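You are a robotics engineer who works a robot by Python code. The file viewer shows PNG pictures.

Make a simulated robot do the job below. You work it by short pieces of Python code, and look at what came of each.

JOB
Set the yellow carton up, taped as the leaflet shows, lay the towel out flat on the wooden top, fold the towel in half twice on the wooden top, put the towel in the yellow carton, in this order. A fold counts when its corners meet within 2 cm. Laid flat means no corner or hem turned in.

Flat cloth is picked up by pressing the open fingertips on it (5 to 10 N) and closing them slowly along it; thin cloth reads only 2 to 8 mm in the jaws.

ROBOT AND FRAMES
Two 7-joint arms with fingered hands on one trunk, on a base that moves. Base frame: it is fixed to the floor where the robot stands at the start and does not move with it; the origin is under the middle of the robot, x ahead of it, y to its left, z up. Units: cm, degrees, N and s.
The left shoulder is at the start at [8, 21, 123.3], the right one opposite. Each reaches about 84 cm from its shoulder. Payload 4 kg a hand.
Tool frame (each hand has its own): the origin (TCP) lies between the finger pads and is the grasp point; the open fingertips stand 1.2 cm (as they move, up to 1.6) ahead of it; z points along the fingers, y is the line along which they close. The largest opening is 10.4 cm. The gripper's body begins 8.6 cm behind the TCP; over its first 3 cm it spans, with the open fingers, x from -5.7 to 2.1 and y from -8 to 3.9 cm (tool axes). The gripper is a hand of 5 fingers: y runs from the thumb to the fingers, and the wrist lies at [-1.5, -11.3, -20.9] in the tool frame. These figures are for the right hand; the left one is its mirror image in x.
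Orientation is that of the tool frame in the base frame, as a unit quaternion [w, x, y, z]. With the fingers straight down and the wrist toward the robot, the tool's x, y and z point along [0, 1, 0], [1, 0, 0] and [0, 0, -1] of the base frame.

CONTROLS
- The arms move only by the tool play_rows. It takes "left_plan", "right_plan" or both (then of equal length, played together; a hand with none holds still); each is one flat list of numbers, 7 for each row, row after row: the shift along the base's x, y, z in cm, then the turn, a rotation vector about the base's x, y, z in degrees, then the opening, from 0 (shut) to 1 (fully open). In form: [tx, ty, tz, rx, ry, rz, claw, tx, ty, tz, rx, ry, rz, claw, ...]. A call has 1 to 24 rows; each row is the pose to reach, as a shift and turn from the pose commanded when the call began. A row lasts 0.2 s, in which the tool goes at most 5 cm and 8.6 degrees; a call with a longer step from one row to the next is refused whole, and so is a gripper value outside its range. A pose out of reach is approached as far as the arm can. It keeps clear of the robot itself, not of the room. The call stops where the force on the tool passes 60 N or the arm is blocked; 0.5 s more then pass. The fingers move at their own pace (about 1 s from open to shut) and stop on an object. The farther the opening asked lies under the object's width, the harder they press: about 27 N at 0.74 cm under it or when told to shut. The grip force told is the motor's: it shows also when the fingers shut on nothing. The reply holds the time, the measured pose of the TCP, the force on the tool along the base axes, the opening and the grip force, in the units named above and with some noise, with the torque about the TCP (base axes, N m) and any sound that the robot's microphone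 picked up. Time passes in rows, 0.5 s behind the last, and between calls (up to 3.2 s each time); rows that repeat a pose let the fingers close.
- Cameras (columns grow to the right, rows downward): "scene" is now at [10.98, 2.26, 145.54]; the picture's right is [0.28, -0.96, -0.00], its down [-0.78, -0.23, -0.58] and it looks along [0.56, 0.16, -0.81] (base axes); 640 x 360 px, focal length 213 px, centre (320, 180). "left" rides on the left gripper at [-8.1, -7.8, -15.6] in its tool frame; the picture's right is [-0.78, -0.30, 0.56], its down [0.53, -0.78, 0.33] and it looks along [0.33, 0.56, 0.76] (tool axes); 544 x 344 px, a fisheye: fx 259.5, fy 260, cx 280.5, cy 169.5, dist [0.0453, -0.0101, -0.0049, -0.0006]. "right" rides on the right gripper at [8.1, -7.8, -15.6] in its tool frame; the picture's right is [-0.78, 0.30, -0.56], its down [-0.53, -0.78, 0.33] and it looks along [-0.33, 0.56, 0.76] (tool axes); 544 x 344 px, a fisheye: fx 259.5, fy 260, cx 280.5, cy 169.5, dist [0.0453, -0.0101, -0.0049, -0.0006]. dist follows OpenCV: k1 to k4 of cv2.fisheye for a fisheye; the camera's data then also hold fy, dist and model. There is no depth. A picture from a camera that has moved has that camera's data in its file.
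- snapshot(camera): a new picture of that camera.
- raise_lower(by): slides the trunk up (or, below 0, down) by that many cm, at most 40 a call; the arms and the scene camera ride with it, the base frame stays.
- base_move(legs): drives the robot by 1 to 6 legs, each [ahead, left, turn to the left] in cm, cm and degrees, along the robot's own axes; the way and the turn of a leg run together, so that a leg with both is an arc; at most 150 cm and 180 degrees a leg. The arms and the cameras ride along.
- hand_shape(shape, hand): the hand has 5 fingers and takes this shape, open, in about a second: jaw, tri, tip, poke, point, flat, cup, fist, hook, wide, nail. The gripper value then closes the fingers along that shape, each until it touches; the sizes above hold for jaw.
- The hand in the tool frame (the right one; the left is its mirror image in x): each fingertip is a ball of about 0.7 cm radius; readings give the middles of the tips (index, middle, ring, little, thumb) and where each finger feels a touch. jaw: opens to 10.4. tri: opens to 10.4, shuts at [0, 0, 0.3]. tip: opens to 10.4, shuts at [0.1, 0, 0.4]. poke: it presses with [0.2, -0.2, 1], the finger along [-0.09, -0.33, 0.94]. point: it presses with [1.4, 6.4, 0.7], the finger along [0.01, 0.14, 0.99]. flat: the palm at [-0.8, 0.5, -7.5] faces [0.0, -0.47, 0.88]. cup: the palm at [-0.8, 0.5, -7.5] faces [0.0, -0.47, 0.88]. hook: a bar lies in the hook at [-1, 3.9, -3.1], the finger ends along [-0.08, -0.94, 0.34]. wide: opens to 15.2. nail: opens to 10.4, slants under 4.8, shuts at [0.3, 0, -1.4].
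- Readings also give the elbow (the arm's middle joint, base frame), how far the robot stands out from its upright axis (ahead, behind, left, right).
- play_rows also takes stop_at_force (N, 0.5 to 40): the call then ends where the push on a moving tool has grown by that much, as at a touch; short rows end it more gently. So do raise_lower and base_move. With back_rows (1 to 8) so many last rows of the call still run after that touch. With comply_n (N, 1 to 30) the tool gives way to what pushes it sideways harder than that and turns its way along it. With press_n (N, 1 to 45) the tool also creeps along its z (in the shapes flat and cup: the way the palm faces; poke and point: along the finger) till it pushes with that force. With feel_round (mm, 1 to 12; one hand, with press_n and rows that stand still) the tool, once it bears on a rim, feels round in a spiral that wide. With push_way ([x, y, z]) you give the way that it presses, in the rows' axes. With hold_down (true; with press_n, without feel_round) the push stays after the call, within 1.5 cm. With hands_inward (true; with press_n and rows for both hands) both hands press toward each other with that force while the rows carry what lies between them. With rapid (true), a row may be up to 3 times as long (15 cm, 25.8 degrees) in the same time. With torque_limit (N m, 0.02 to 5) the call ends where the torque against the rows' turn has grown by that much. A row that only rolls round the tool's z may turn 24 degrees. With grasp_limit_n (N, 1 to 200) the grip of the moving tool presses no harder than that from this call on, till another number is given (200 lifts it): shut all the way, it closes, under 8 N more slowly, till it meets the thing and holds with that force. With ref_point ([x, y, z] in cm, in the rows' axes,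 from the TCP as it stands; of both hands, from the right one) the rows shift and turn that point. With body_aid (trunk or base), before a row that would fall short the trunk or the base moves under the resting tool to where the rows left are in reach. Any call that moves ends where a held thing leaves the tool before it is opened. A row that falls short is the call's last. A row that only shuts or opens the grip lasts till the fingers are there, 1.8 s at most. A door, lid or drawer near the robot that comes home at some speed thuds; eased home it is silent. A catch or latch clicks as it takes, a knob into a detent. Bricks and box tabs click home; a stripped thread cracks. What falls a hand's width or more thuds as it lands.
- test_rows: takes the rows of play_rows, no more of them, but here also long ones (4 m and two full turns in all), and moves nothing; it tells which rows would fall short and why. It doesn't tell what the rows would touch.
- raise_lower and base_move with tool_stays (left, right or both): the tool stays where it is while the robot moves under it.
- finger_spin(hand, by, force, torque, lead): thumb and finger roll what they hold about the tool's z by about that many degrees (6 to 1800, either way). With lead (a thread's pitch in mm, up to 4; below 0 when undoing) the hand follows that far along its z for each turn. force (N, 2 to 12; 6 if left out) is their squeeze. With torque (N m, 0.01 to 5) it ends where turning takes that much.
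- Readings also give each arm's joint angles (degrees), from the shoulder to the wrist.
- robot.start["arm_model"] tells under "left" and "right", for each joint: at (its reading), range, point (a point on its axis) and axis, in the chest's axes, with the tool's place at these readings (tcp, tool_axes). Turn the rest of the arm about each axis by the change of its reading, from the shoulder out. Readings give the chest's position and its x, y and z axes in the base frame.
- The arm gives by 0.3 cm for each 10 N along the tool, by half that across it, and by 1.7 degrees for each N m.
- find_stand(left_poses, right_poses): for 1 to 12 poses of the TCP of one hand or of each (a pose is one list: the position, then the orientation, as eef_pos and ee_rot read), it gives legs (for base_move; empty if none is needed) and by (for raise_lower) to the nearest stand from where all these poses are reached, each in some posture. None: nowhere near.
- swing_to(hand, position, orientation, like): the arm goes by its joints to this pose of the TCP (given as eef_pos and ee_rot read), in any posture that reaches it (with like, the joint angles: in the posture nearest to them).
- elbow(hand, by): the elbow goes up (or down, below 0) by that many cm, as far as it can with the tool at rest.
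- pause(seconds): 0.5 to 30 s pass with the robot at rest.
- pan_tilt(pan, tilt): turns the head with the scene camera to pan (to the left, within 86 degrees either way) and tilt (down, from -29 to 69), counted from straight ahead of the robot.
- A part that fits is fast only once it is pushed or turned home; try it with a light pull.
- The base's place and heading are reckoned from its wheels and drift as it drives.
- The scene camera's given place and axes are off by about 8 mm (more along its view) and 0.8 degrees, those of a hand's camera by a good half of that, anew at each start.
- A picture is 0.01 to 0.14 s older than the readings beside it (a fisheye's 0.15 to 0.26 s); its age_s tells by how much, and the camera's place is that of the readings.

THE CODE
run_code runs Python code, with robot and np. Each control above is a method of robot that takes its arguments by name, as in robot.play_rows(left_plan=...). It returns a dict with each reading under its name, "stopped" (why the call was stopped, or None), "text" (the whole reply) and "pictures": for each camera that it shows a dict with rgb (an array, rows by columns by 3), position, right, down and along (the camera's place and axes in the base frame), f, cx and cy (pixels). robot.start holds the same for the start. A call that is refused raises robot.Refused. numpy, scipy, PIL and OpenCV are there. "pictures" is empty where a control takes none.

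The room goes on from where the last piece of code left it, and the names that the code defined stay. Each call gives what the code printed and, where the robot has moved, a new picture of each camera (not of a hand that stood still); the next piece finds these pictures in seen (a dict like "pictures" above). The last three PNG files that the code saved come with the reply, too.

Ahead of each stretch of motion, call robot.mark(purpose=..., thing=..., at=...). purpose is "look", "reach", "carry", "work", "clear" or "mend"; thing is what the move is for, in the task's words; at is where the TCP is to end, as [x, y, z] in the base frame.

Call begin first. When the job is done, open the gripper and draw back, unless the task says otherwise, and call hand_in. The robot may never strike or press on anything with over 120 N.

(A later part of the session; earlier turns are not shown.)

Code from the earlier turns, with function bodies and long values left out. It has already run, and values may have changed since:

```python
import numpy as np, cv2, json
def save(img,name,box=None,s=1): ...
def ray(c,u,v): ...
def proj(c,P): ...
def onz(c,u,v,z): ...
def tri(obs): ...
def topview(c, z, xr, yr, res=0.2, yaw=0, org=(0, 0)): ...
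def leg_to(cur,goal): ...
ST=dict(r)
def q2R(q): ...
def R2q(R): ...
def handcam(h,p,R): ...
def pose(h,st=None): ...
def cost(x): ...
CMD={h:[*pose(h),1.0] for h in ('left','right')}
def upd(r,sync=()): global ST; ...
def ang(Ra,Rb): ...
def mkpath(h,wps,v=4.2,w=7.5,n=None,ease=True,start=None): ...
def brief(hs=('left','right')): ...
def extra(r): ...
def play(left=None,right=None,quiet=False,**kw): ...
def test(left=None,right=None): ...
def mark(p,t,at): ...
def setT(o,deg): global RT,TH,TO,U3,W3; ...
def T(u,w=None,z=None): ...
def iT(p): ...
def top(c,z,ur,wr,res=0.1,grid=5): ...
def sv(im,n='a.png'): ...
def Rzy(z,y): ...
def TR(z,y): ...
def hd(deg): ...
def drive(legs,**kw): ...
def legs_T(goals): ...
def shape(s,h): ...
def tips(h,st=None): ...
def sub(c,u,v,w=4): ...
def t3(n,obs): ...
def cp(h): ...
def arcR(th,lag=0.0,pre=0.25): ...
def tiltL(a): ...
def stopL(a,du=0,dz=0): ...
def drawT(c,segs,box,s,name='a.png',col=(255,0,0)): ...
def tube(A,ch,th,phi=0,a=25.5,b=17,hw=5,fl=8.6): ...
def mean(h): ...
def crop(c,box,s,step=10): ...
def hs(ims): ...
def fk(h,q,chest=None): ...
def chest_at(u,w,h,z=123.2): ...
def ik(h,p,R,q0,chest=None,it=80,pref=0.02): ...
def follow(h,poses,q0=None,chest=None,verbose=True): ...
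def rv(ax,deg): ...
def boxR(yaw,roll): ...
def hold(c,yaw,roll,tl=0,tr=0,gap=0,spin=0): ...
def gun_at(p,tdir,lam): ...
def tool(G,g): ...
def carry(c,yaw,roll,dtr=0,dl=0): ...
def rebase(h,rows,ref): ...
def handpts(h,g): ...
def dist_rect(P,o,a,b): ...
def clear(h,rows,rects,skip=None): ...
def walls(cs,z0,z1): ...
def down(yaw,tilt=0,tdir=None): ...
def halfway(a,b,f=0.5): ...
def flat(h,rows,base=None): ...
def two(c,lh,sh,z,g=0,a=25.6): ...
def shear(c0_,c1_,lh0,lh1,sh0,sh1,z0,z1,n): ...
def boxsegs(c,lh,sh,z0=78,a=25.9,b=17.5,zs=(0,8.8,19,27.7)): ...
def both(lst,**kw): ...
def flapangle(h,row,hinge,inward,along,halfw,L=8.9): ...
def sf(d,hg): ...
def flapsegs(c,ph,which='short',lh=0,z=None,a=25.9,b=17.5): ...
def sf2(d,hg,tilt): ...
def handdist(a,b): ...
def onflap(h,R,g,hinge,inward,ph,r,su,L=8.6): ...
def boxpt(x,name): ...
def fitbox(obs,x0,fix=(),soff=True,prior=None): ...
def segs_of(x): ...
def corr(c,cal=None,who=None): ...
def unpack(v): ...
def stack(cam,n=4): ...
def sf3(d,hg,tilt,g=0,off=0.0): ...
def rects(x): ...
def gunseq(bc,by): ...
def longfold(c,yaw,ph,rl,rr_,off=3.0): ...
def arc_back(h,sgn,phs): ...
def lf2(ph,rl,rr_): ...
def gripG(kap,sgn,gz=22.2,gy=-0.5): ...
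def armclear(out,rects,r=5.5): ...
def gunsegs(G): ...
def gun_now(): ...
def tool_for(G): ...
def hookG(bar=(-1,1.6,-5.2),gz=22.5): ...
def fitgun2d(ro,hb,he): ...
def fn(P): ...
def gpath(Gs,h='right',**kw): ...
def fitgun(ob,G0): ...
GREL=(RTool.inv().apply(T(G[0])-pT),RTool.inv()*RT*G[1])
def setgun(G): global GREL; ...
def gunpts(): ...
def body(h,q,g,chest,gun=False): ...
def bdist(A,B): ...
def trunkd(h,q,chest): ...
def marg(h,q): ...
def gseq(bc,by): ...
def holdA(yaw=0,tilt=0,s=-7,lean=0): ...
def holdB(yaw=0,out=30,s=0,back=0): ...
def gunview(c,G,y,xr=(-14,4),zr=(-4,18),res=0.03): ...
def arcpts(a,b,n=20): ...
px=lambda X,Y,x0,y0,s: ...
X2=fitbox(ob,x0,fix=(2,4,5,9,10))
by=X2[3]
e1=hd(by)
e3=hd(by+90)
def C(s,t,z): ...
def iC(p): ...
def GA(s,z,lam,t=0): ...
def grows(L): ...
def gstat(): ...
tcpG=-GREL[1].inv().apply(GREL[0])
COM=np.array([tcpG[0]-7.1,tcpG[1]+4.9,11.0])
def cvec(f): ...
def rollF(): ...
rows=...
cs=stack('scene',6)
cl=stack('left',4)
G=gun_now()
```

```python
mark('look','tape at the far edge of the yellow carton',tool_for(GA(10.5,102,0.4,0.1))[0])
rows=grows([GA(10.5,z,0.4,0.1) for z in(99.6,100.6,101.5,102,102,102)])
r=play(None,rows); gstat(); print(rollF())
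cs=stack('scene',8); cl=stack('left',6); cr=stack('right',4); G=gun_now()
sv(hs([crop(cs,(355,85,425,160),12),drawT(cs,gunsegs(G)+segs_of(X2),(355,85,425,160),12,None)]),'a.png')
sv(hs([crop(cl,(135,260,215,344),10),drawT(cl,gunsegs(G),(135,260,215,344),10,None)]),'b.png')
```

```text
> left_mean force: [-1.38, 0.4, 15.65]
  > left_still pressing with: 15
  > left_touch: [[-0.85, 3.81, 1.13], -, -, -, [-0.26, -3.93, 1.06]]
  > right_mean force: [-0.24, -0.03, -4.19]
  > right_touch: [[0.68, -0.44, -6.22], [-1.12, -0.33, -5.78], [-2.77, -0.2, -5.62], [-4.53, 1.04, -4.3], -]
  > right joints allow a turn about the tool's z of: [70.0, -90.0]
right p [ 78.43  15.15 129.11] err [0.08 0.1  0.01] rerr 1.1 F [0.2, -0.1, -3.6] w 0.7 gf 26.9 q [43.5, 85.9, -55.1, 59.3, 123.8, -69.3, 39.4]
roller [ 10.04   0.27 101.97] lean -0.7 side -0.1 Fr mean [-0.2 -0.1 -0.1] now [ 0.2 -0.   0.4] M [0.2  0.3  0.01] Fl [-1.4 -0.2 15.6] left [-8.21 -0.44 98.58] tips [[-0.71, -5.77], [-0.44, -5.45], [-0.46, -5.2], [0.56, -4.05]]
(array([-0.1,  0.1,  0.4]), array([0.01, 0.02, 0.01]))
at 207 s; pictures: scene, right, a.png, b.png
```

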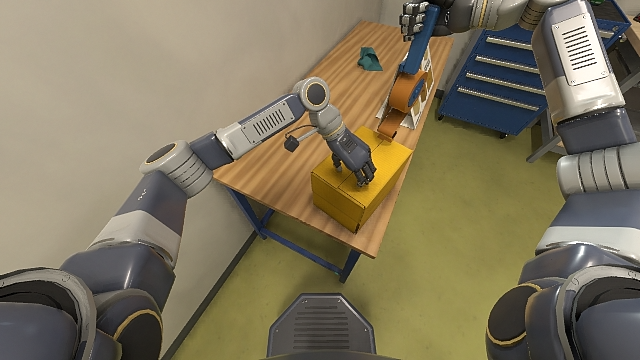

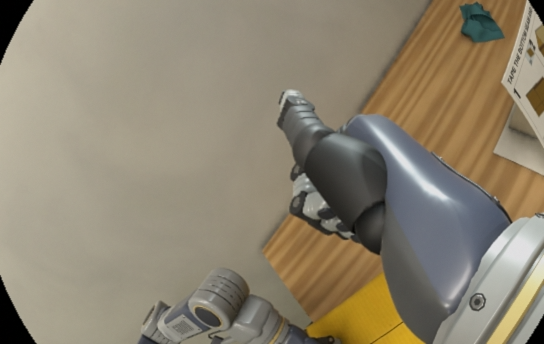

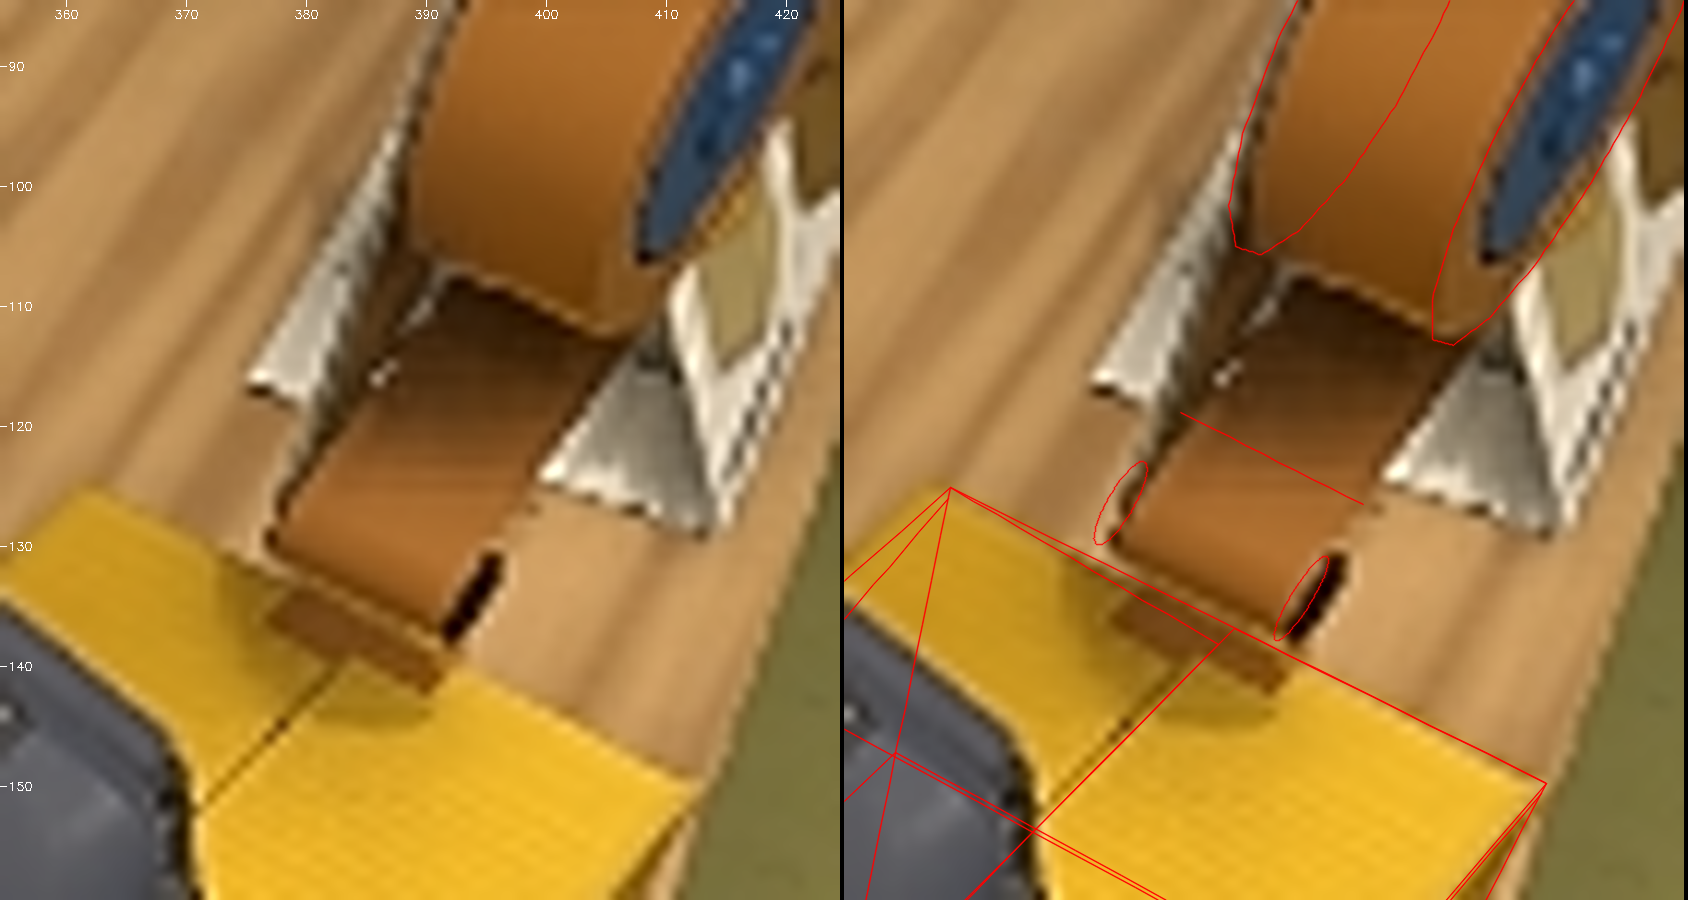

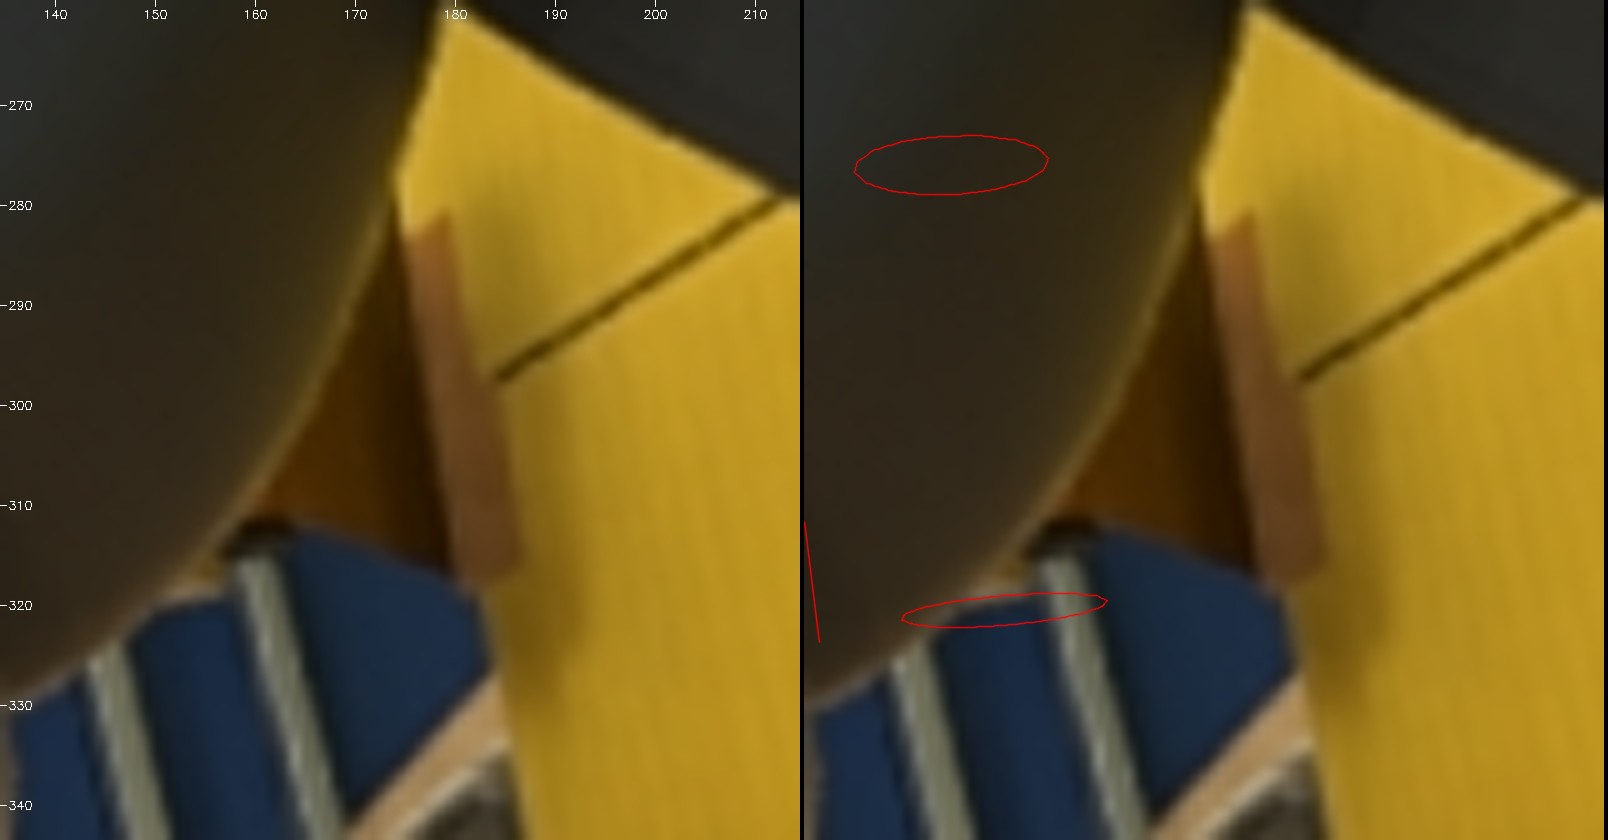

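```python
for nm,c,uv in(('S',cs,(376.5,136.3)),('S',cs,(390,142.3)),('S',cs,(379.5,133.5)),('S',cs,(392,139.3)),('Sseam',cs,(382.7,139.7)),('L',cl,(179.3,280.3)),('L',cl,(186.7,316.3)),('L',cl,(175.3,283.5)),('L',cl,(181,319)),('Lseam',cl,(183.7,297.3))):
    print(nm,iC(iT(onz(c,*uv,97.9))).round(2))
for a,b in(((376.5,136.3),(186.7,316.3)),((390,142.3),(179.3,280.3)),((382.7,139.7),(183.7,297.3))):
    print(iC(iT(tri([(cs,*a),(cl,*b)])[0])).round(2))
sv(hs([crop(cs,(370,0,450,145),9),drawT(cs,gunsegs(G),(370,0,450,145),9,None)]),'a.png')
print('roller -t end',proj(cs,T(G[0]+G[1].apply([0,2.6,0]))),'+t end',proj(cs,T(G[0]+G[1].apply([0,-2.6,0]))),proj(cl,T(G[0]+G[1].apply([0,-2.6,0]))))
```

```text
S [10.38  2.45 97.9 ]
S [10.9  -2.17 97.9 ]
S [12.1   2.42 97.9 ]
S [12.45 -1.97 97.9 ]
Sseam [10.38  0.15 97.9 ]
L [10.5  -2.08 97.9 ]
L [10.12  2.56 97.9 ]
L [11.82 -2.05 97.9 ]
L [11.84  2.57 97.9 ]
Lseam [10.02  0.23 97.9 ]
[10.55  2.51 97.71]
[10.98 -2.18 97.73]
[10.49  0.16 97.72]
roller -t end [392.57 134.34] +t end [377.52 126.43] [154.5  320.55]
at 207 s; pictures: a.png
```

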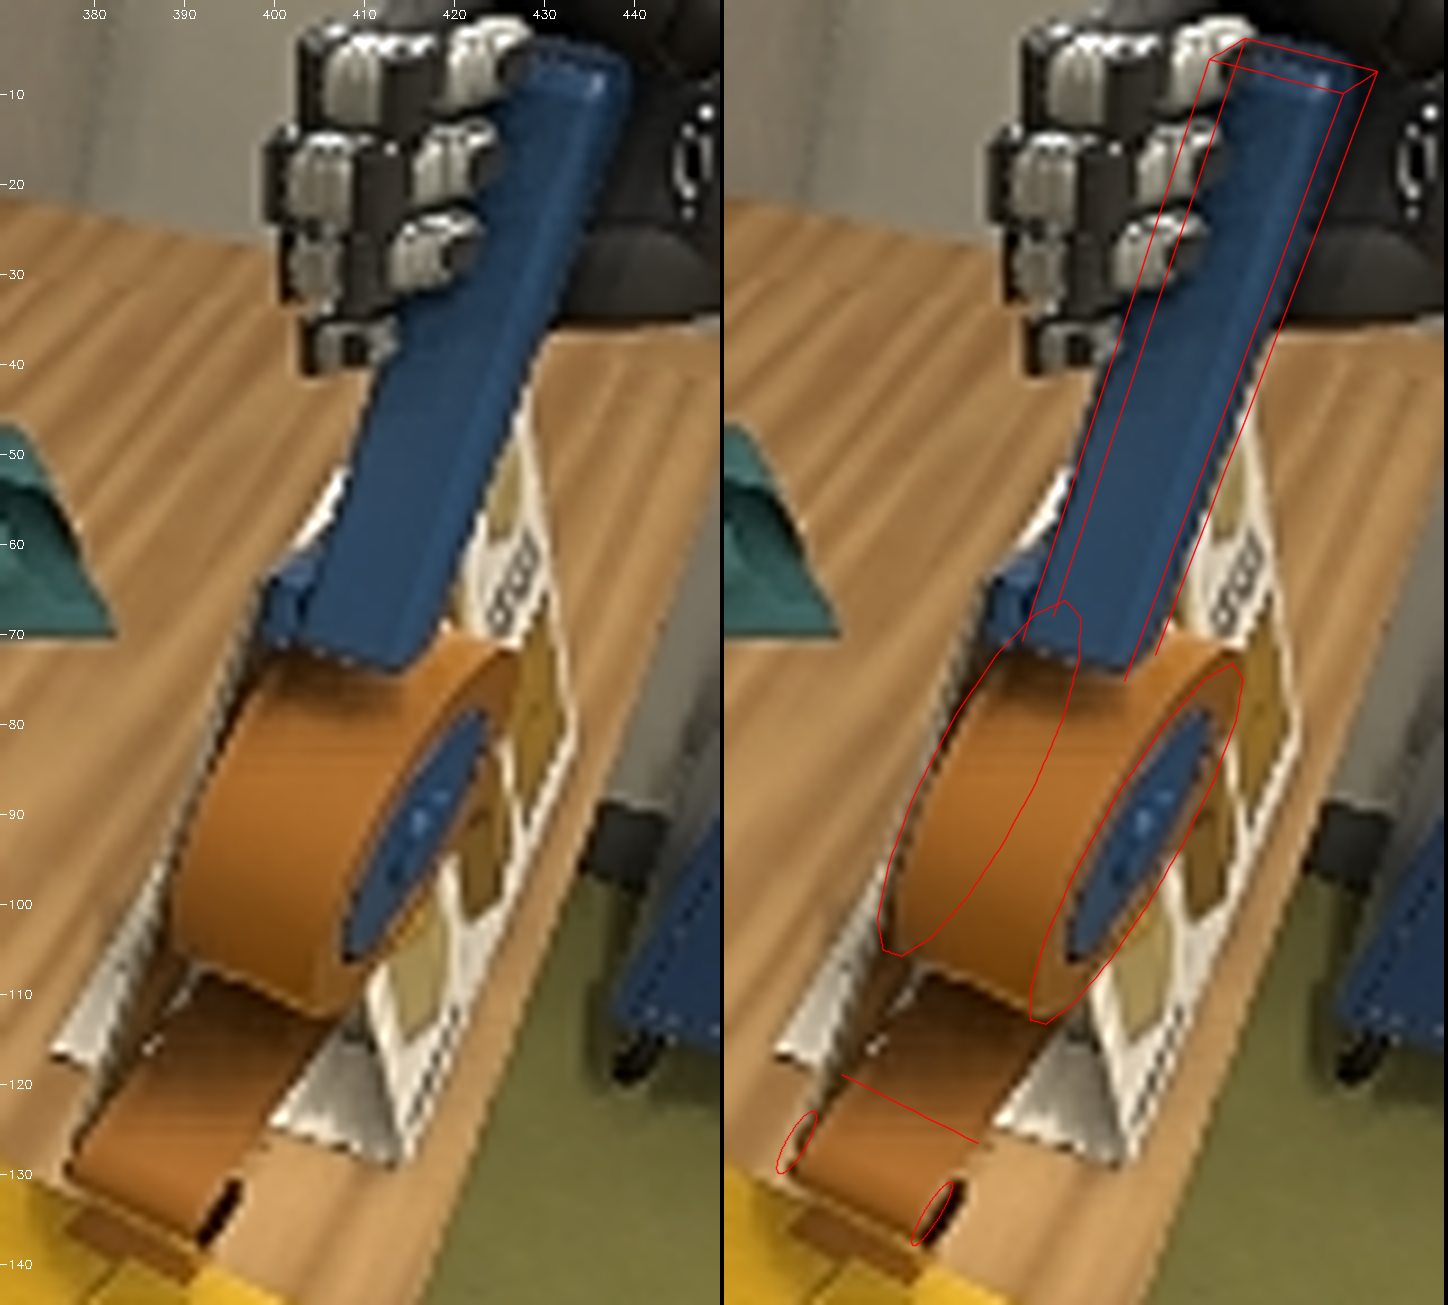

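```python
G=gun_now(); Rn=G[1]*rv([1,0,0],1.56); setgun((G[0]+G[1].apply([0,0,22])-Rn.apply([0,0,22])+0.3*e1,Rn))
CMD['right'][0],CMD['right'][1]=pose('right'); gstat()
mark('work','tape along the bottom seam of the yellow carton',tool_for(GA(6,98.8,0,0.1))[0])
r=play(None,grows([GA(s,z,0,0.1) for s,z in((10.9,101.2),(11.4,100.0),(11.7,99.1),(11.7,98.75))]),quiet=True); gstat(); print(rollF())
rows=grows([GA(s,98.75,0,0.1) for s in(11.7,11.7,11.7,11.3,10.7,10,9.3,8.6,7.9,7.2,6.5,6.1,6.1,6.1)])
r=play(None,rows,press_n=3,push_way=[0,0,-1]); gstat(); print(rollF())
cs=stack('scene',8); cl=stack('left',6); cr=stack('right',4); G=gun_now()
sv(hs([crop(cs,(345,95,425,180),11),drawT(cs,gunsegs(G)+segs_of(X2),(345,95,425,180),11,None)]),'a.png')
sv(hs([crop(cl,(135,250,225,344),10),drawT(cl,gunsegs(G),(135,250,225,344),10,None)]),'b.png')
```

```text
roller [ 10.34  -0.33 101.98] lean -0.6 side 1.5 Fr mean [-0.2 -0.1 -0.1] now [ 0.2 -0.   0.4] M [0.2  0.3  0.01] Fl [-1.4 -0.2 15.6] left [-8.21 -0.44 98.58] tips [[-0.71, -5.77], [-0.44, -5.45], [-0.46, -5.2], [0.56, -4.05]]
  > left_still pressing with: 15
  > left_touch: [[-0.94, 3.83, 1.1], -, -, -, [-0.31, -4.03, 1.27]]
  > right_touch: [[0.66, -0.51, -6.22], [-1.06, -0.29, -5.84], [-2.74, -0.16, -5.6], [-4.41, 1.13, -4.39], -]
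  > right joints allow a turn about the tool's z of: [70.0, -80.0]
roller [11.66  0.11 98.62] lean -0.0 side 0.1 Fr mean [-0.2 -0.1 -0.1] now [-0.3  0.1  0.2] M [ 0.18  0.28 -0.01] Fl [-1.4 -0.2 15.6] left [-8.2  -0.44 98.58] tips [[-0.71, -5.77], [-0.44, -5.45], [-0.46, -5.2], [0.56, -4.05]]
(array([0. , 0. , 0.3]), array([-0.01, -0.02, -0.01]))
  > left_mean force: [-0.38, 0.16, 15.46]
  > left_still pressing with: 15
  > left_touch: [[-0.85, 3.87, 1.1], -, -, -, [-0.29, -4.0, 1.18]]
  > right_mean force: [0.68, 0.21, -0.78]
  > right_touch: [[0.68, -0.48, -6.22], [-1.1, -0.28, -5.84], [-2.77, -0.33, -5.63], [-4.53, 1.03, -4.37], -]
  > right joints allow a turn about the tool's z of: [90.0, -110.0]
  > heard: rip, rip
right p [ 74.1   16.81 125.74] err [0. 0. 0.] rerr 0.0 F [-0.2, -0.7, -2.2] w 0.67 gf 27.8 q [48.3, 78.7, -57.1, 75.1, 119.1, -62.0, 44.0]
roller [ 6.13  0.02 98.52] lean 0.3 side 0.2 Fr mean [0.5 0.5 3.3] now [ 0.1 -0.7  1.8] M [0.09 0.19 0.01] Fl [-0.4 -0.  15.5] left [-8.2  -0.43 98.57] tips [[-0.78, -5.87], [-0.58, -5.51], [-0.62, -5.24], [0.67, -4.08]]
(array([ 0.3, -0.1,  1.7]), array([-0.11, -0.11,  0.01]))
at 211 s; pictures: scene, right, a.png, b.png
```

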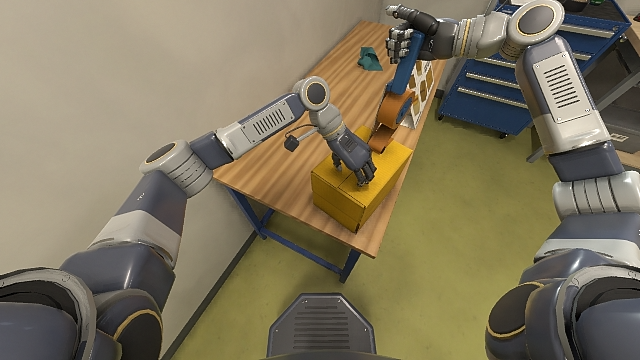

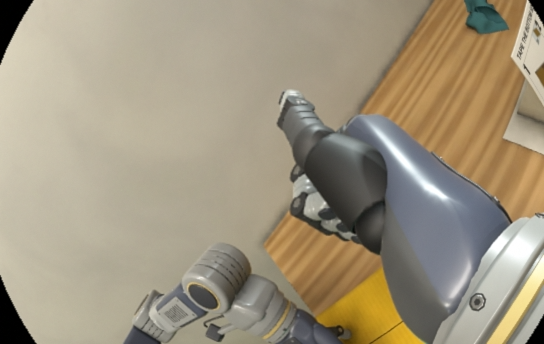

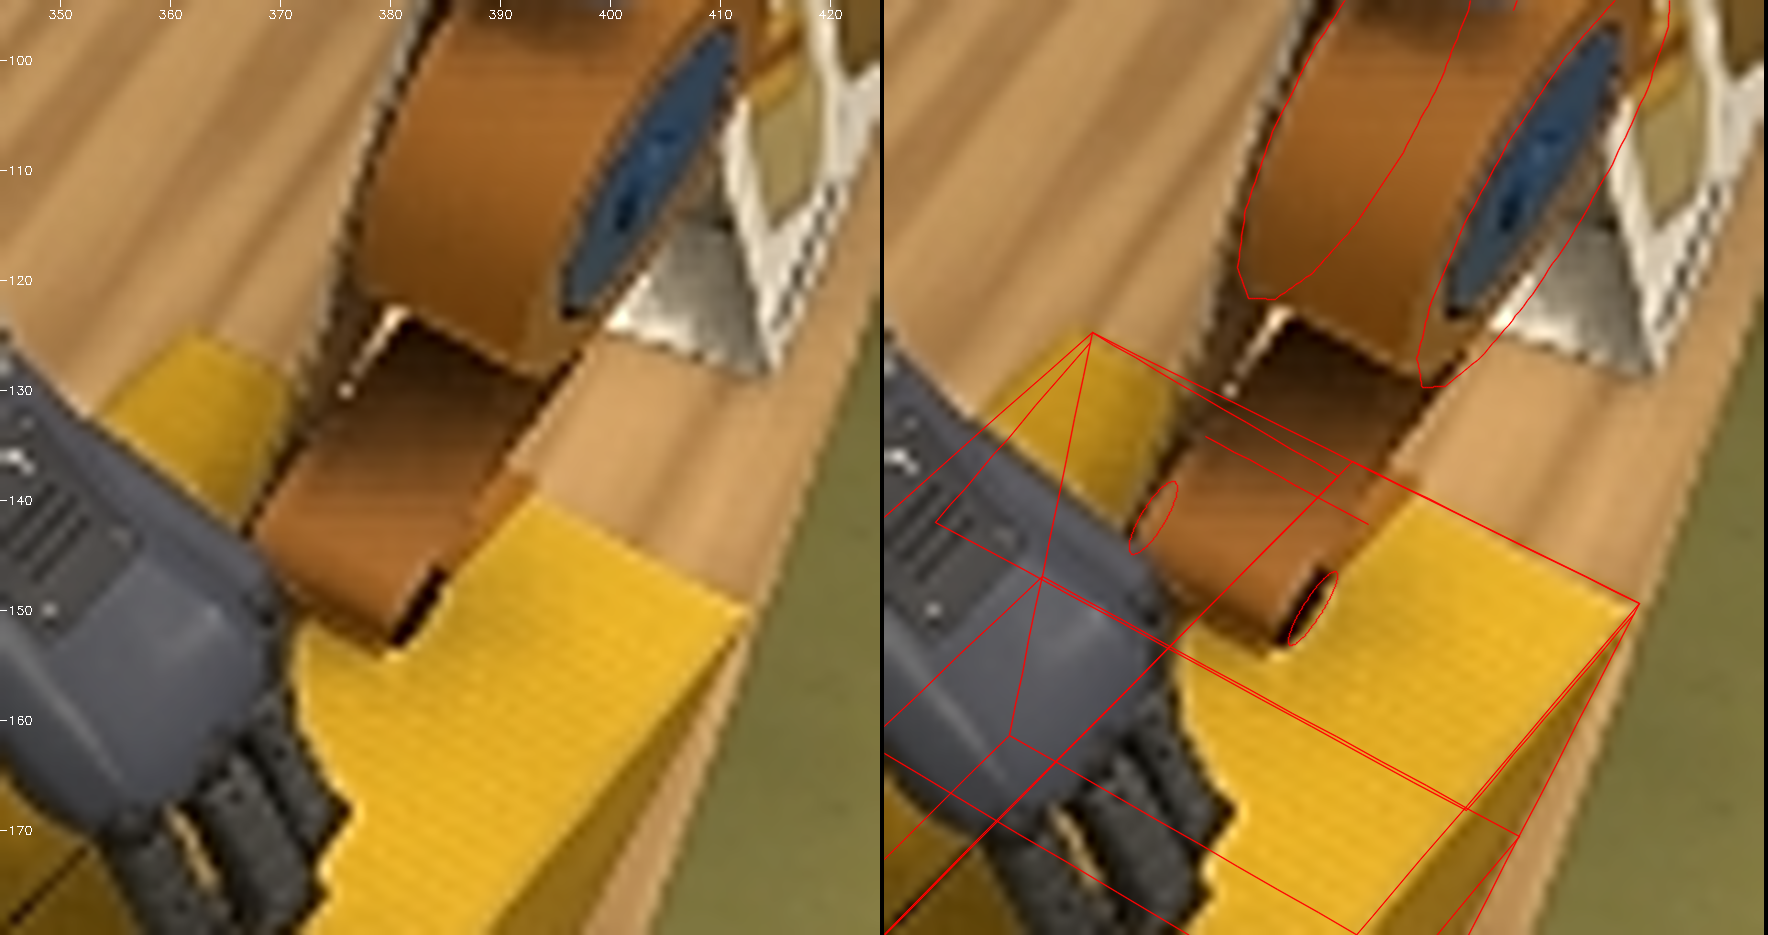

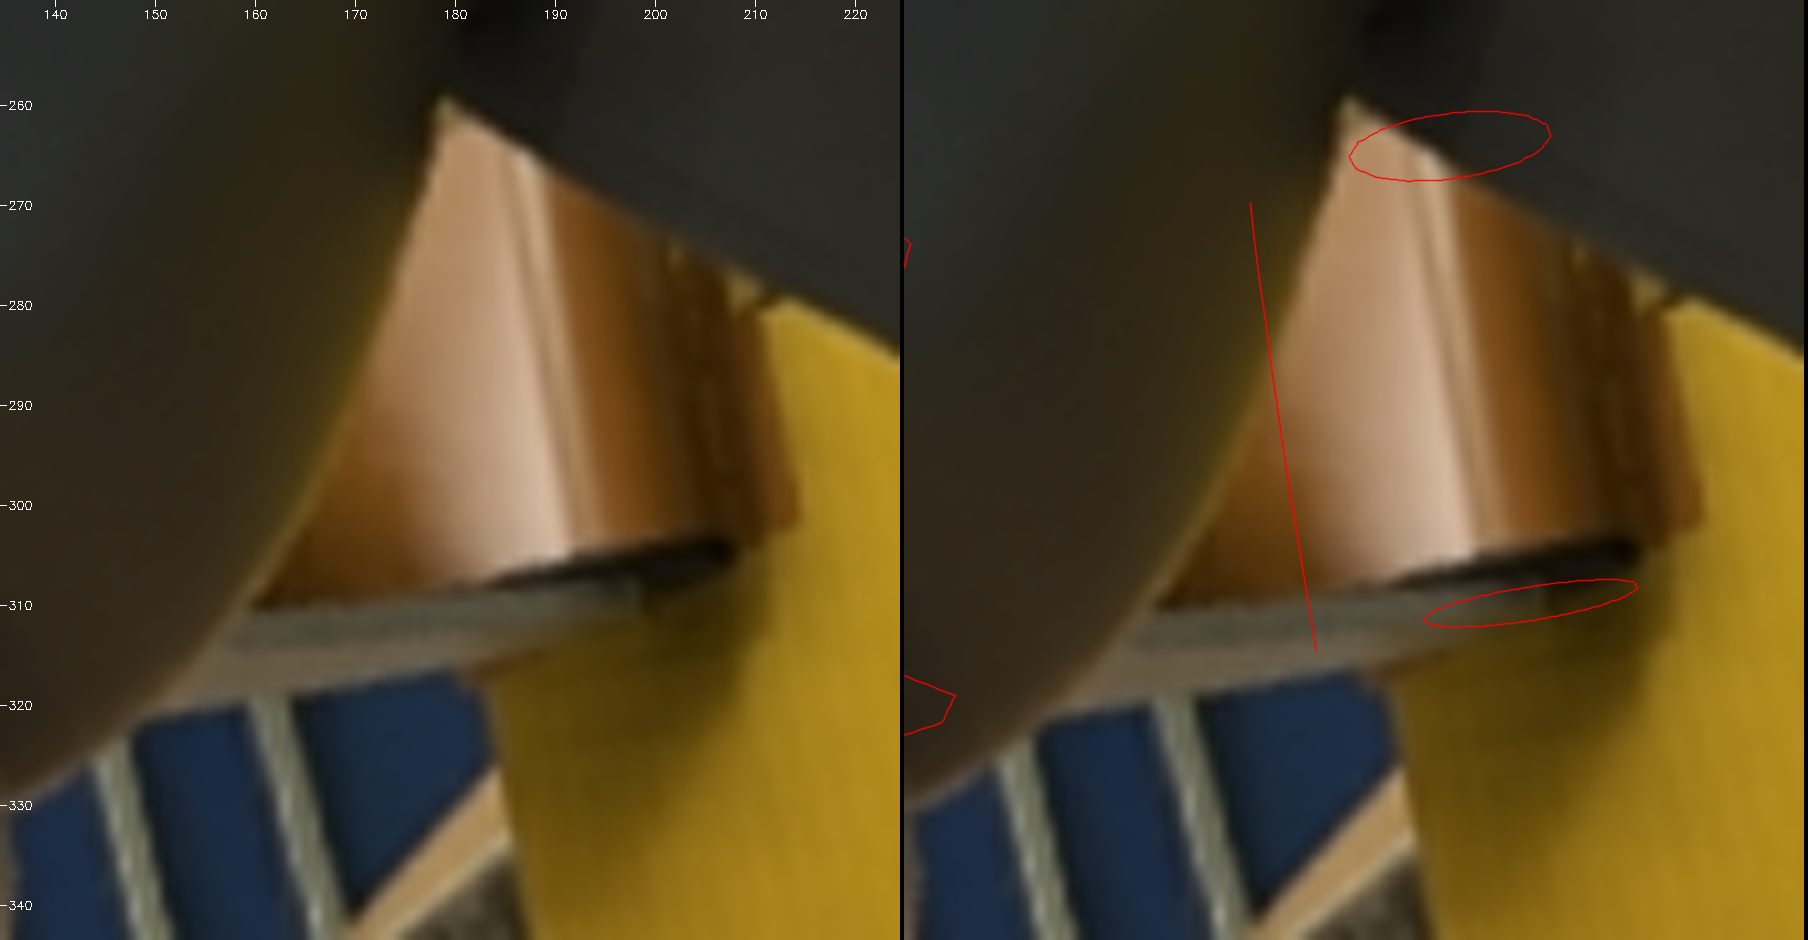

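```python
z0=gun_now()[0][2]
mark('work','tape along the bottom seam of the yellow carton',tool_for(GA(0.6,z0,0,0))[0])
rows=grows([GA(s,z0,0,0.0) for s in(5.7,4.8,3.7,2.6,1.6,0.9,0.6,0.6,0.6,0.6)])
r=play(None,rows,press_n=7,push_way=[0,0,-1],hold_down=True); gstat(); print(rollF())
print('hand gap',bdist(body('right',np.array(ST['right_joint angles']),0,None,True),body('left',np.array(ST['left_joint angles']),.6,None)))
cs=stack('scene',8); G=gun_now()
sv(hs([crop(cs,(305,95,425,240),7),drawT(cs,gunsegs(G)+segs_of(X2),(305,95,425,240),7,None)]),'a.png')
# plan the finish
FS=[GA(-4,98.6,5),GA(-9,98.6,18),GA(-12.6,98.6,35),GA(-14.2,96.5,50),GA(-14.2,92,52)]
FP=[tool_for(g) for g in FS]
def holdB(yaw=0,out=30,s=0,back=0,t=6.5):
    R=RT*rv(e1,-out)*RT.inv()*down(by-90+yaw,back,by+180)
    return T(C(s,t,98.5)),R
for u,w,h in((-45,5,-70),(-46,4,-66),(-46,7,-72),(-47,5,-70)):
    ch=chest_at(u,w,h,123.5)
    o=follow('right',[pose('right')]+FP,chest=ch,verbose=False)
    print((u,w,h),'R err',[round(x[1],1) for x in o],'marg',[round(marg('right',x[0])) for x in o],'trunk',[round(trunkd('right',x[0],ch)) for x in o])
    for yaw,ou,s,bk in((50,25,-7,10),(40,25,-7,5),(30,25,-7,0),(40,30,-6,0),(60,25,-6,5)):
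        ol=follow('left',[holdB(yaw,ou,s,bk)],chest=ch,verbose=False)
        print('   ',(yaw,ou,s,bk),'err %.1f'%ol[0][1],'q4 %.0f'%ol[0][0][3],[round(bdist(body('right',x[0],0,ch,True),body('left',ol[0][0],0,ch)),1) for x in o])
```

```text
> left_mean force: [0.15, 0.1, 15.04]
  > left_still pressing with: 15
  > left_touch: [[-0.96, 3.95, 1.1], -, -, -, [-0.29, -3.97, 1.18]]
  > right_mean force: [0.8, -0.38, 3.49]
  > right_still pressing with: 7
  > right_touch: [[0.77, -0.51, -6.21], [-1.09, -0.24, -5.84], [-2.64, -0.26, -5.57], [-4.43, 0.96, -4.41], -]
  > right joints allow a turn about the tool's z of: [100.0, -120.0]
  > heard: rip
right p [ 69.18  18.93 125.77] err [0. 0. 0.] rerr 0.0 F [0.3, 0.1, 1.6] w 0.66 gf 27.0 q [51.3, 77.1, -59.1, 88.1, 114.7, -56.4, 53.2]
roller [ 0.77 -0.1  98.55] lean 0.3 side 0.3 Fr mean [ 0.9 -0.   7.5] now [0.2 0.2 5.6] M [-0.02  0.05  0.01] Fl [ 0.1  0.2 15. ] left [-8.21 -0.44 98.57] tips [[-0.78, -5.87], [-0.58, -5.51], [-0.62, -5.24], [0.57, -4.09]]
(array([0.4, 0.2, 5.7]), array([-0.22, -0.25,  0.01]))
hand gap 4.072410217295972
(-45, 5, -70) R err [np.float64(0.0), np.float64(0.0), np.float64(0.0), np.float64(0.0), np.float64(0.0), np.float64(0.0)] marg [41, 46, 46, 30, 21, 22] trunk [26, 26, 24, 13, 5, 4]
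    (50, 25, -7, 10) err 0.0 q4 47 [np.float64(6.1), np.float64(2.8), np.float64(2.5), np.float64(4.9), np.float64(5.4), np.float64(5.1)]
    (40, 25, -7, 5) err 0.0 q4 30 [np.float64(5.7), np.float64(2.9), np.float64(2.3), np.float64(4.8), np.float64(4.7), np.float64(3.1)]
    (30, 25, -7, 0) err 0.3 q4 2 [np.float64(5.2), np.float64(2.6), np.float64(1.8), np.float64(3.8), np.float64(-2.1), np.float64(-3.4)]
    (40, 30, -6, 0) err 0.2 q4 2 [np.float64(5.0), np.float64(2.4), np.float64(2.8), np.float64(4.5), np.float64(-1.5), np.float64(-3.4)]
    (60, 25, -6, 5) err 0.0 q4 45 [np.float64(5.2), np.float64(2.3), np.float64(3.2), np.float64(4.5), np.float64(4.4), np.float64(4.5)]
(-46, 4, -66) R err [np.float64(0.0), np.float64(0.0), np.float64(0.0), np.float64(0.0), np.float64(0.0), np.float64(0.0)] marg [41, 46, 46, 30, 21, 22] trunk [26, 27, 24, 14, 6, 6]
    (50, 25, -7, 10) err 0.0 q4 34 [np.float64(6.1), np.float64(2.8), np.float64(2.5), np.float64(4.9), np.float64(4.4), np.float64(3.3)]
    (40, 25, -7, 5) err 0.0 q4 7 [np.float64(5.7), np.float64(2.9), np.float64(2.3), np.float64(4.8), np.float64(-0.2), np.float64(-1.7)]
    (30, 25, -7, 0) err 1.4 q4 2 [np.float64(5.7), np.float64(2.8), np.float64(0.9), np.float64(3.1), np.float64(-1.3), np.float64(-2.4)]
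    (40, 30, -6, 0) err 1.3 q4 2 [np.float64(5.4), np.float64(2.4), np.float64(1.8), np.float64(4.3), np.float64(-1.1), np.float64(-2.6)]
    (60, 25, -6, 5) err 0.0 q4 32 [np.float64(5.2), np.float64(2.3), np.float64(3.2), np.float64(4.5), np.float64(3.4), np.float64(2.1)]
(-46, 7, -72) R err [np.float64(0.0), np.float64(0.0), np.float64(0.0), np.float64(0.0), np.float64(0.0), np.float64(0.0)] marg [40, 45, 47, 30, 20, 21] trunk [25, 26, 24, 13, 5, 4]
    (50, 25, -7, 10) err 0.0 q4 48 [np.float64(6.1), np.float64(2.8), np.float64(2.5), np.float64(4.9), np.float64(5.4), np.float64(5.9)]
    (40, 25, -7, 5) err 0.0 q4 31 [np.float64(5.7), np.float64(2.9), np.float64(2.3), np.float64(4.8), np.float64(5.8), np.float64(4.2)]
    (30, 25, -7, 0) err 0.1 q4 2 [np.float64(5.1), np.float64(2.6), np.float64(2.0), np.float64(4.5), np.float64(-1.3), np.float64(-2.5)]
    (40, 30, -6, 0) err 0.0 q4 2 [np.float64(5.0), np.float64(2.4), np.float64(2.9), np.float64(5.2), np.float64(-0.7), np.float64(-2.4)]
    (60, 25, -6, 5) err 0.0 q4 46 [np.float64(5.2), np.float64(2.3), np.float64(3.2), np.float64(4.5), np.float64(4.4), np.float64(5.2)]
(-47, 5, -70) R err [np.float64(0.0), np.float64(0.0), np.float64(0.0), np.float64(0.0), np.float64(0.0), np.float64(0.0)] marg [36, 45, 46, 33, 23, 24] trunk [25, 26, 25, 15, 7, 6]
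    (50, 25, -7, 10) err 0.0 q4 38 [np.float64(6.1), np.float64(2.8), np.float64(2.5), np.float64(4.9), np.float64(5.3), np.float64(4.1)]
    (40, 25, -7, 5) err 0.0 q4 16 [np.float64(5.7), np.float64(2.9), np.float64(2.3), np.float64(4.8), np.float64(2.4), np.float64(0.8)]
    (30, 25, -7, 0) err 1.0 q4 2 [np.float64(5.5), np.float64(2.7), np.float64(1.2), np.float64(3.5), np.float64(-1.3), np.float64(-2.6)]
    (40, 30, -6, 0) err 0.9 q4 2 [np.float64(5.3), np.float64(2.4), np.float64(2.1), np.float64(4.7), np.float64(-0.9), np.float64(-2.6)]
    (60, 25, -6, 5) err 0.0 q4 36 [np.float64(5.2), np.float64(2.3), np.float64(3.2), np.float64(4.5), np.float64(4.3), np.float64(3.2)]
at 214 s; pictures: scene, right, a.png
```

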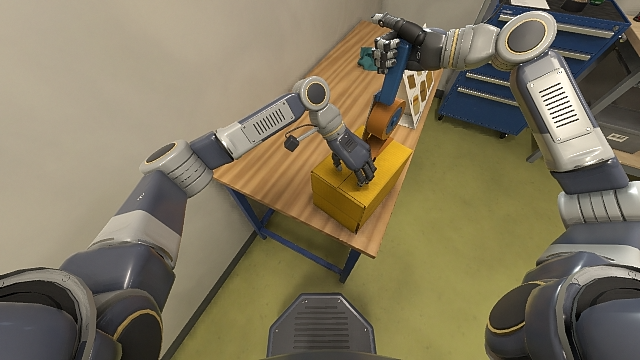

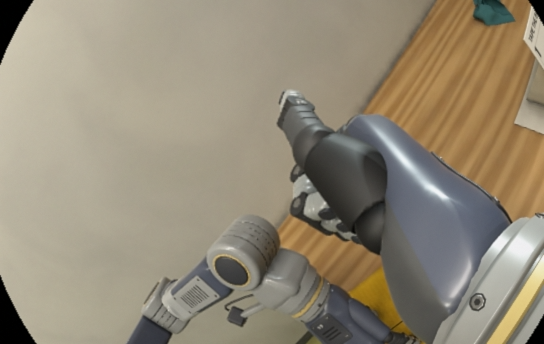

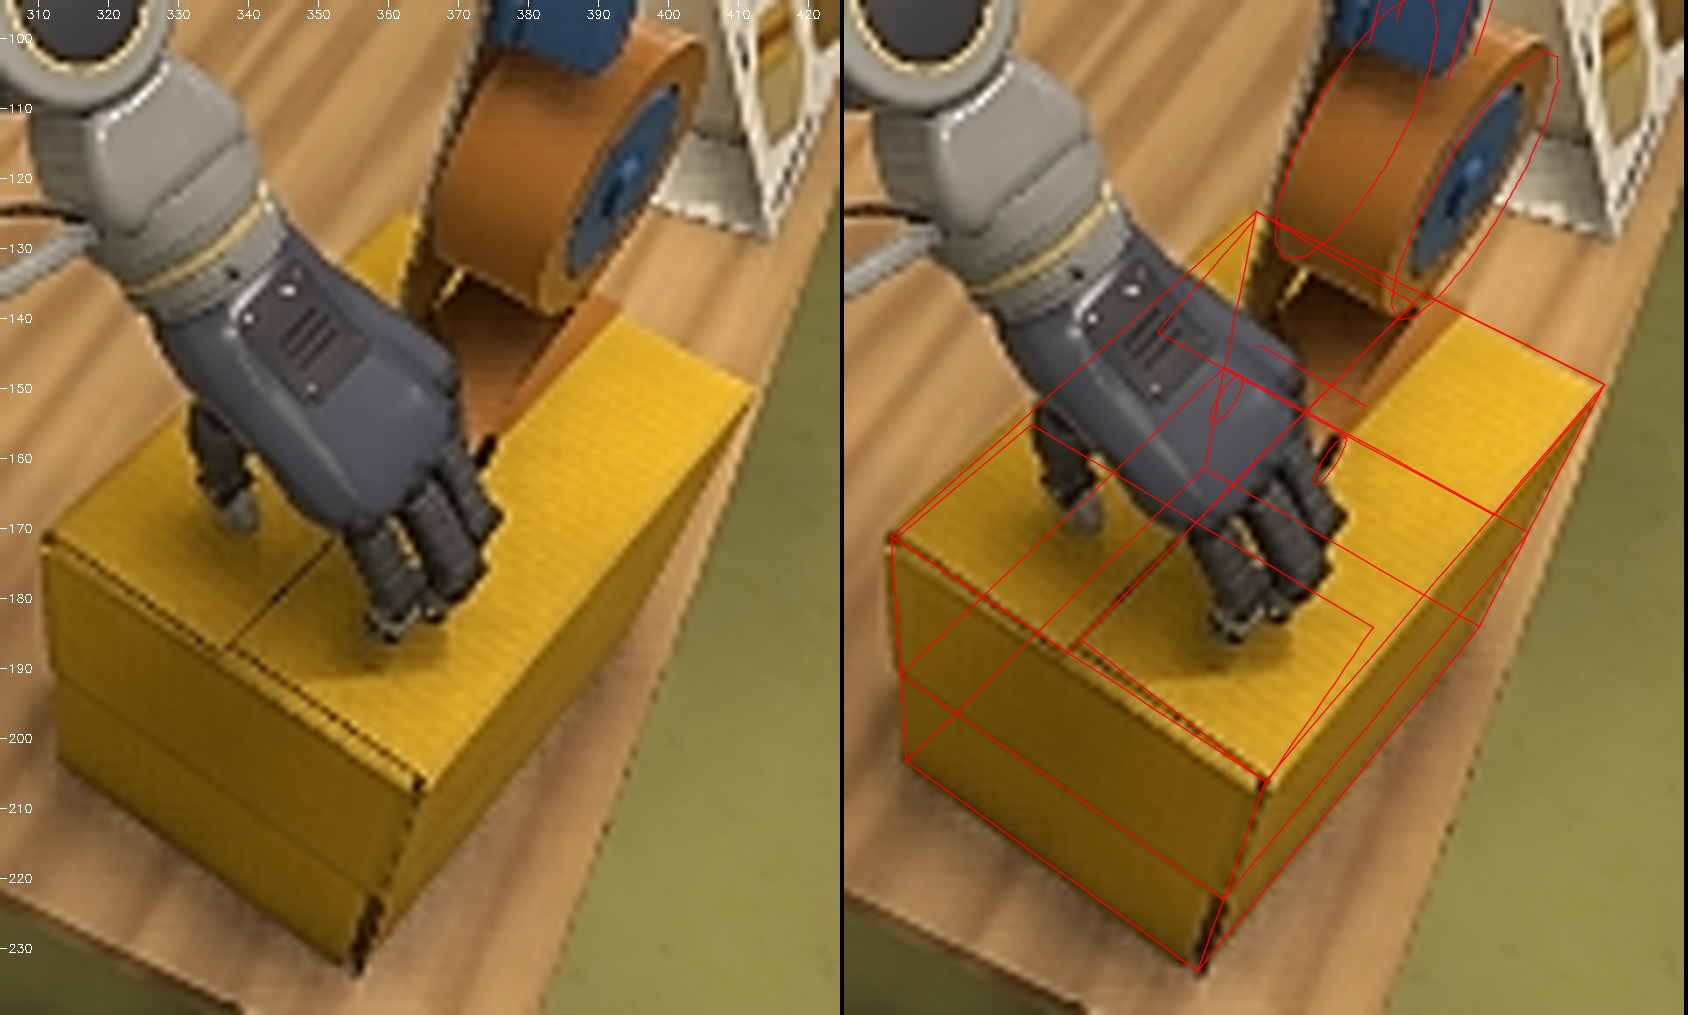

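```python
pB,RB=holdB(50,25,-7,10,6.6); pB=pB+[0,0,0.55]
CMD['left'][0],CMD['left'][1]=pose('left'); p0,R0,_=CMD['left']
Ll=mkpath('left',[(p0+[0,0,2.6]+RT.apply(-0.5*e1),R0,0.55),(pB+[0,0,3.2]+RT.apply(-1.0*e1-2.5*e3),halfway(R0,RB),0.2),(pB+[0,0,1.5],RB,0.0)],v=2.2,w=7)
print(len(Ll)); ol=follow('left',[x[:2] for x in Ll],verbose=False); rb=body('right',np.array(ST['right_joint angles']),0,None,True)
print([round(bdist(rb,body('left',o[0],x[2],None)),1) for o,x in zip(ol,Ll)],max(o[1] for o in ol))
TOPR=[(C(-13,-9,97.7),26*e1,18*e3)]; print(clear('left',Ll,TOPR))
mark('reach','yellow carton, to hold it at the side',pB)
r=play(Ll,None); gstat(); print(rollF())
cs=stack('scene',6); sv(crop(cs,(280,70,425,240),7),'a.png')
```

```text
11
[np.float64(4.4), np.float64(5.0), np.float64(4.5), np.float64(4.1), np.float64(3.7), np.float64(4.1), np.float64(4.7), np.float64(5.5), np.float64(5.9), np.float64(6.3), np.float64(6.5)] 0.00146865132424646
[0.8 2.3 2.4 2.5 2.7 2.9 2.6 2.2 1.9 1.6 1.4]
  > right_still pressing with: 7
  > right_touch: [[0.69, -0.48, -6.27], [-1.11, -0.34, -5.79], [-2.7, -0.32, -5.62], [-4.52, 0.97, -4.42], [-0.07, -1.44, -9.01]]
  > left joints allow a turn about the tool's z of: [80.0, -210.0]
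left p [64.63 22.99 99.87] err [-0.1   0.29 -0.68] rerr 0.7 F [-0.1, 0.0, 0.1] w 0.0 gf 14.9 q [26.9, 58.8, -65.5, 72.2, 104.1, -66.0, -47.0]
roller [ 0.71 -0.01 98.56] lean 0.2 side 0.3 Fr mean [ 0.9 -0.   7.5] now [ 0.2 -0.5  7.4] M [-0.07  0.    0.04] Fl [ 0.1  0.2 15. ] left [-7.21  6.82 99.87] tips [[-0.78, -5.87], [-0.58, -5.51], [-0.62, -5.24], [0.57, -4.09]]
(array([0.5, 0.4, 7.2]), array([-0.26, -0.3 ,  0.04]))
at 217 s; pictures: scene, left, a.png
```

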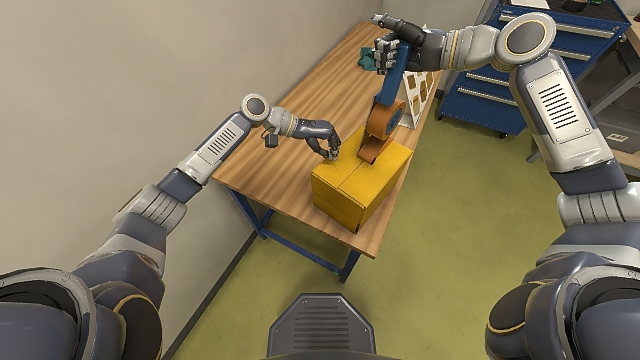

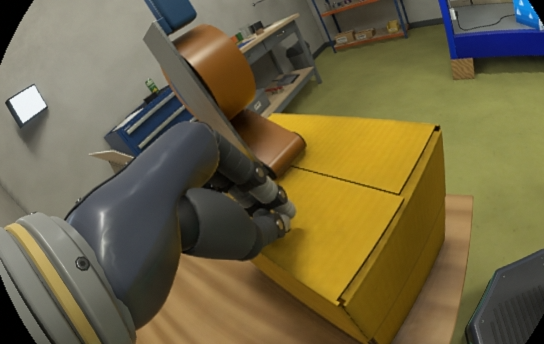

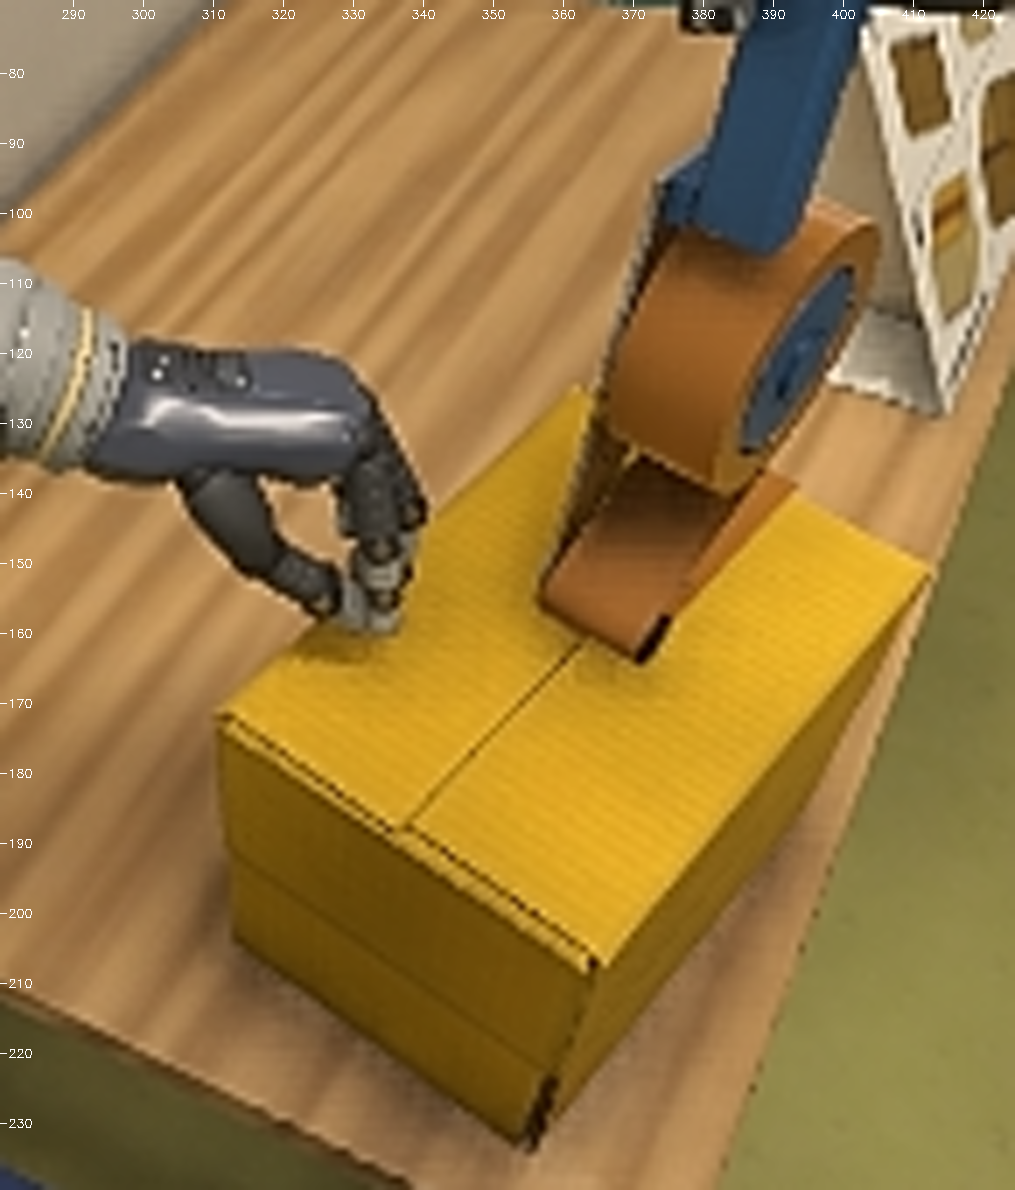

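```python
mark('work','tape along the bottom seam of the yellow carton',pose('right')[0])
r=drive(legs_T([(-46,6,-72)]),tool_stays='both'); gstat(); print(rollF()); brief()
cs=stack('scene',6); cl=stack('left',4); G=gun_now()
drawT(cs,gunsegs(G)+segs_of(X2),(240,40,400,220),6,'a.png'); drawT(cl,gunsegs(G)+segs_of(X2),(130,0,490,344),3,'b.png')
```

```text
> right_still pressing with: 7
  > right_touch: [[0.57, -0.5, -6.3], [-1.1, -0.32, -5.95], [-2.69, -0.34, -5.76], [-4.4, 0.89, -4.41], [0.04, -1.4, -8.98]]
None [4.42, 14.36, 8.0] [-45.75   5.78   0.  ]
roller [ 1.01  0.14 98.53] lean 0.3 side 0.2 Fr mean [ 0.9 -0.   7.5] now [-0.5 -0.3  6.8] M [-0.13  0.09  0.  ] Fl [ 0.1  0.2 15. ] left [-7.05  6.96 99.91] tips [[-0.78, -5.87], [-0.58, -5.51], [-0.62, -5.24], [0.38, -4.16]]
(array([0.2, 0.1, 6.8]), array([-0.32, -0.22,  0.  ]))
left p [64.83 23.05 99.91] err [0. 0. 0.] rerr 0.0 F [-0.6, -0.5, -0.4] w 0.0 gf 14.8 q [20.0, 65.3, -59.3, 50.3, 106.8, -65.9, -54.2]
right p [ 69.44  19.04 125.75] err [0. 0. 0.] rerr 0.0 F [-0.6, -0.1, 2.8] w 0.67 gf 27.0 q [24.7, 84.4, -52.7, 44.4, 121.2, -70.4, 28.9]
at 222 s; pictures: scene, a.png, b.png
```

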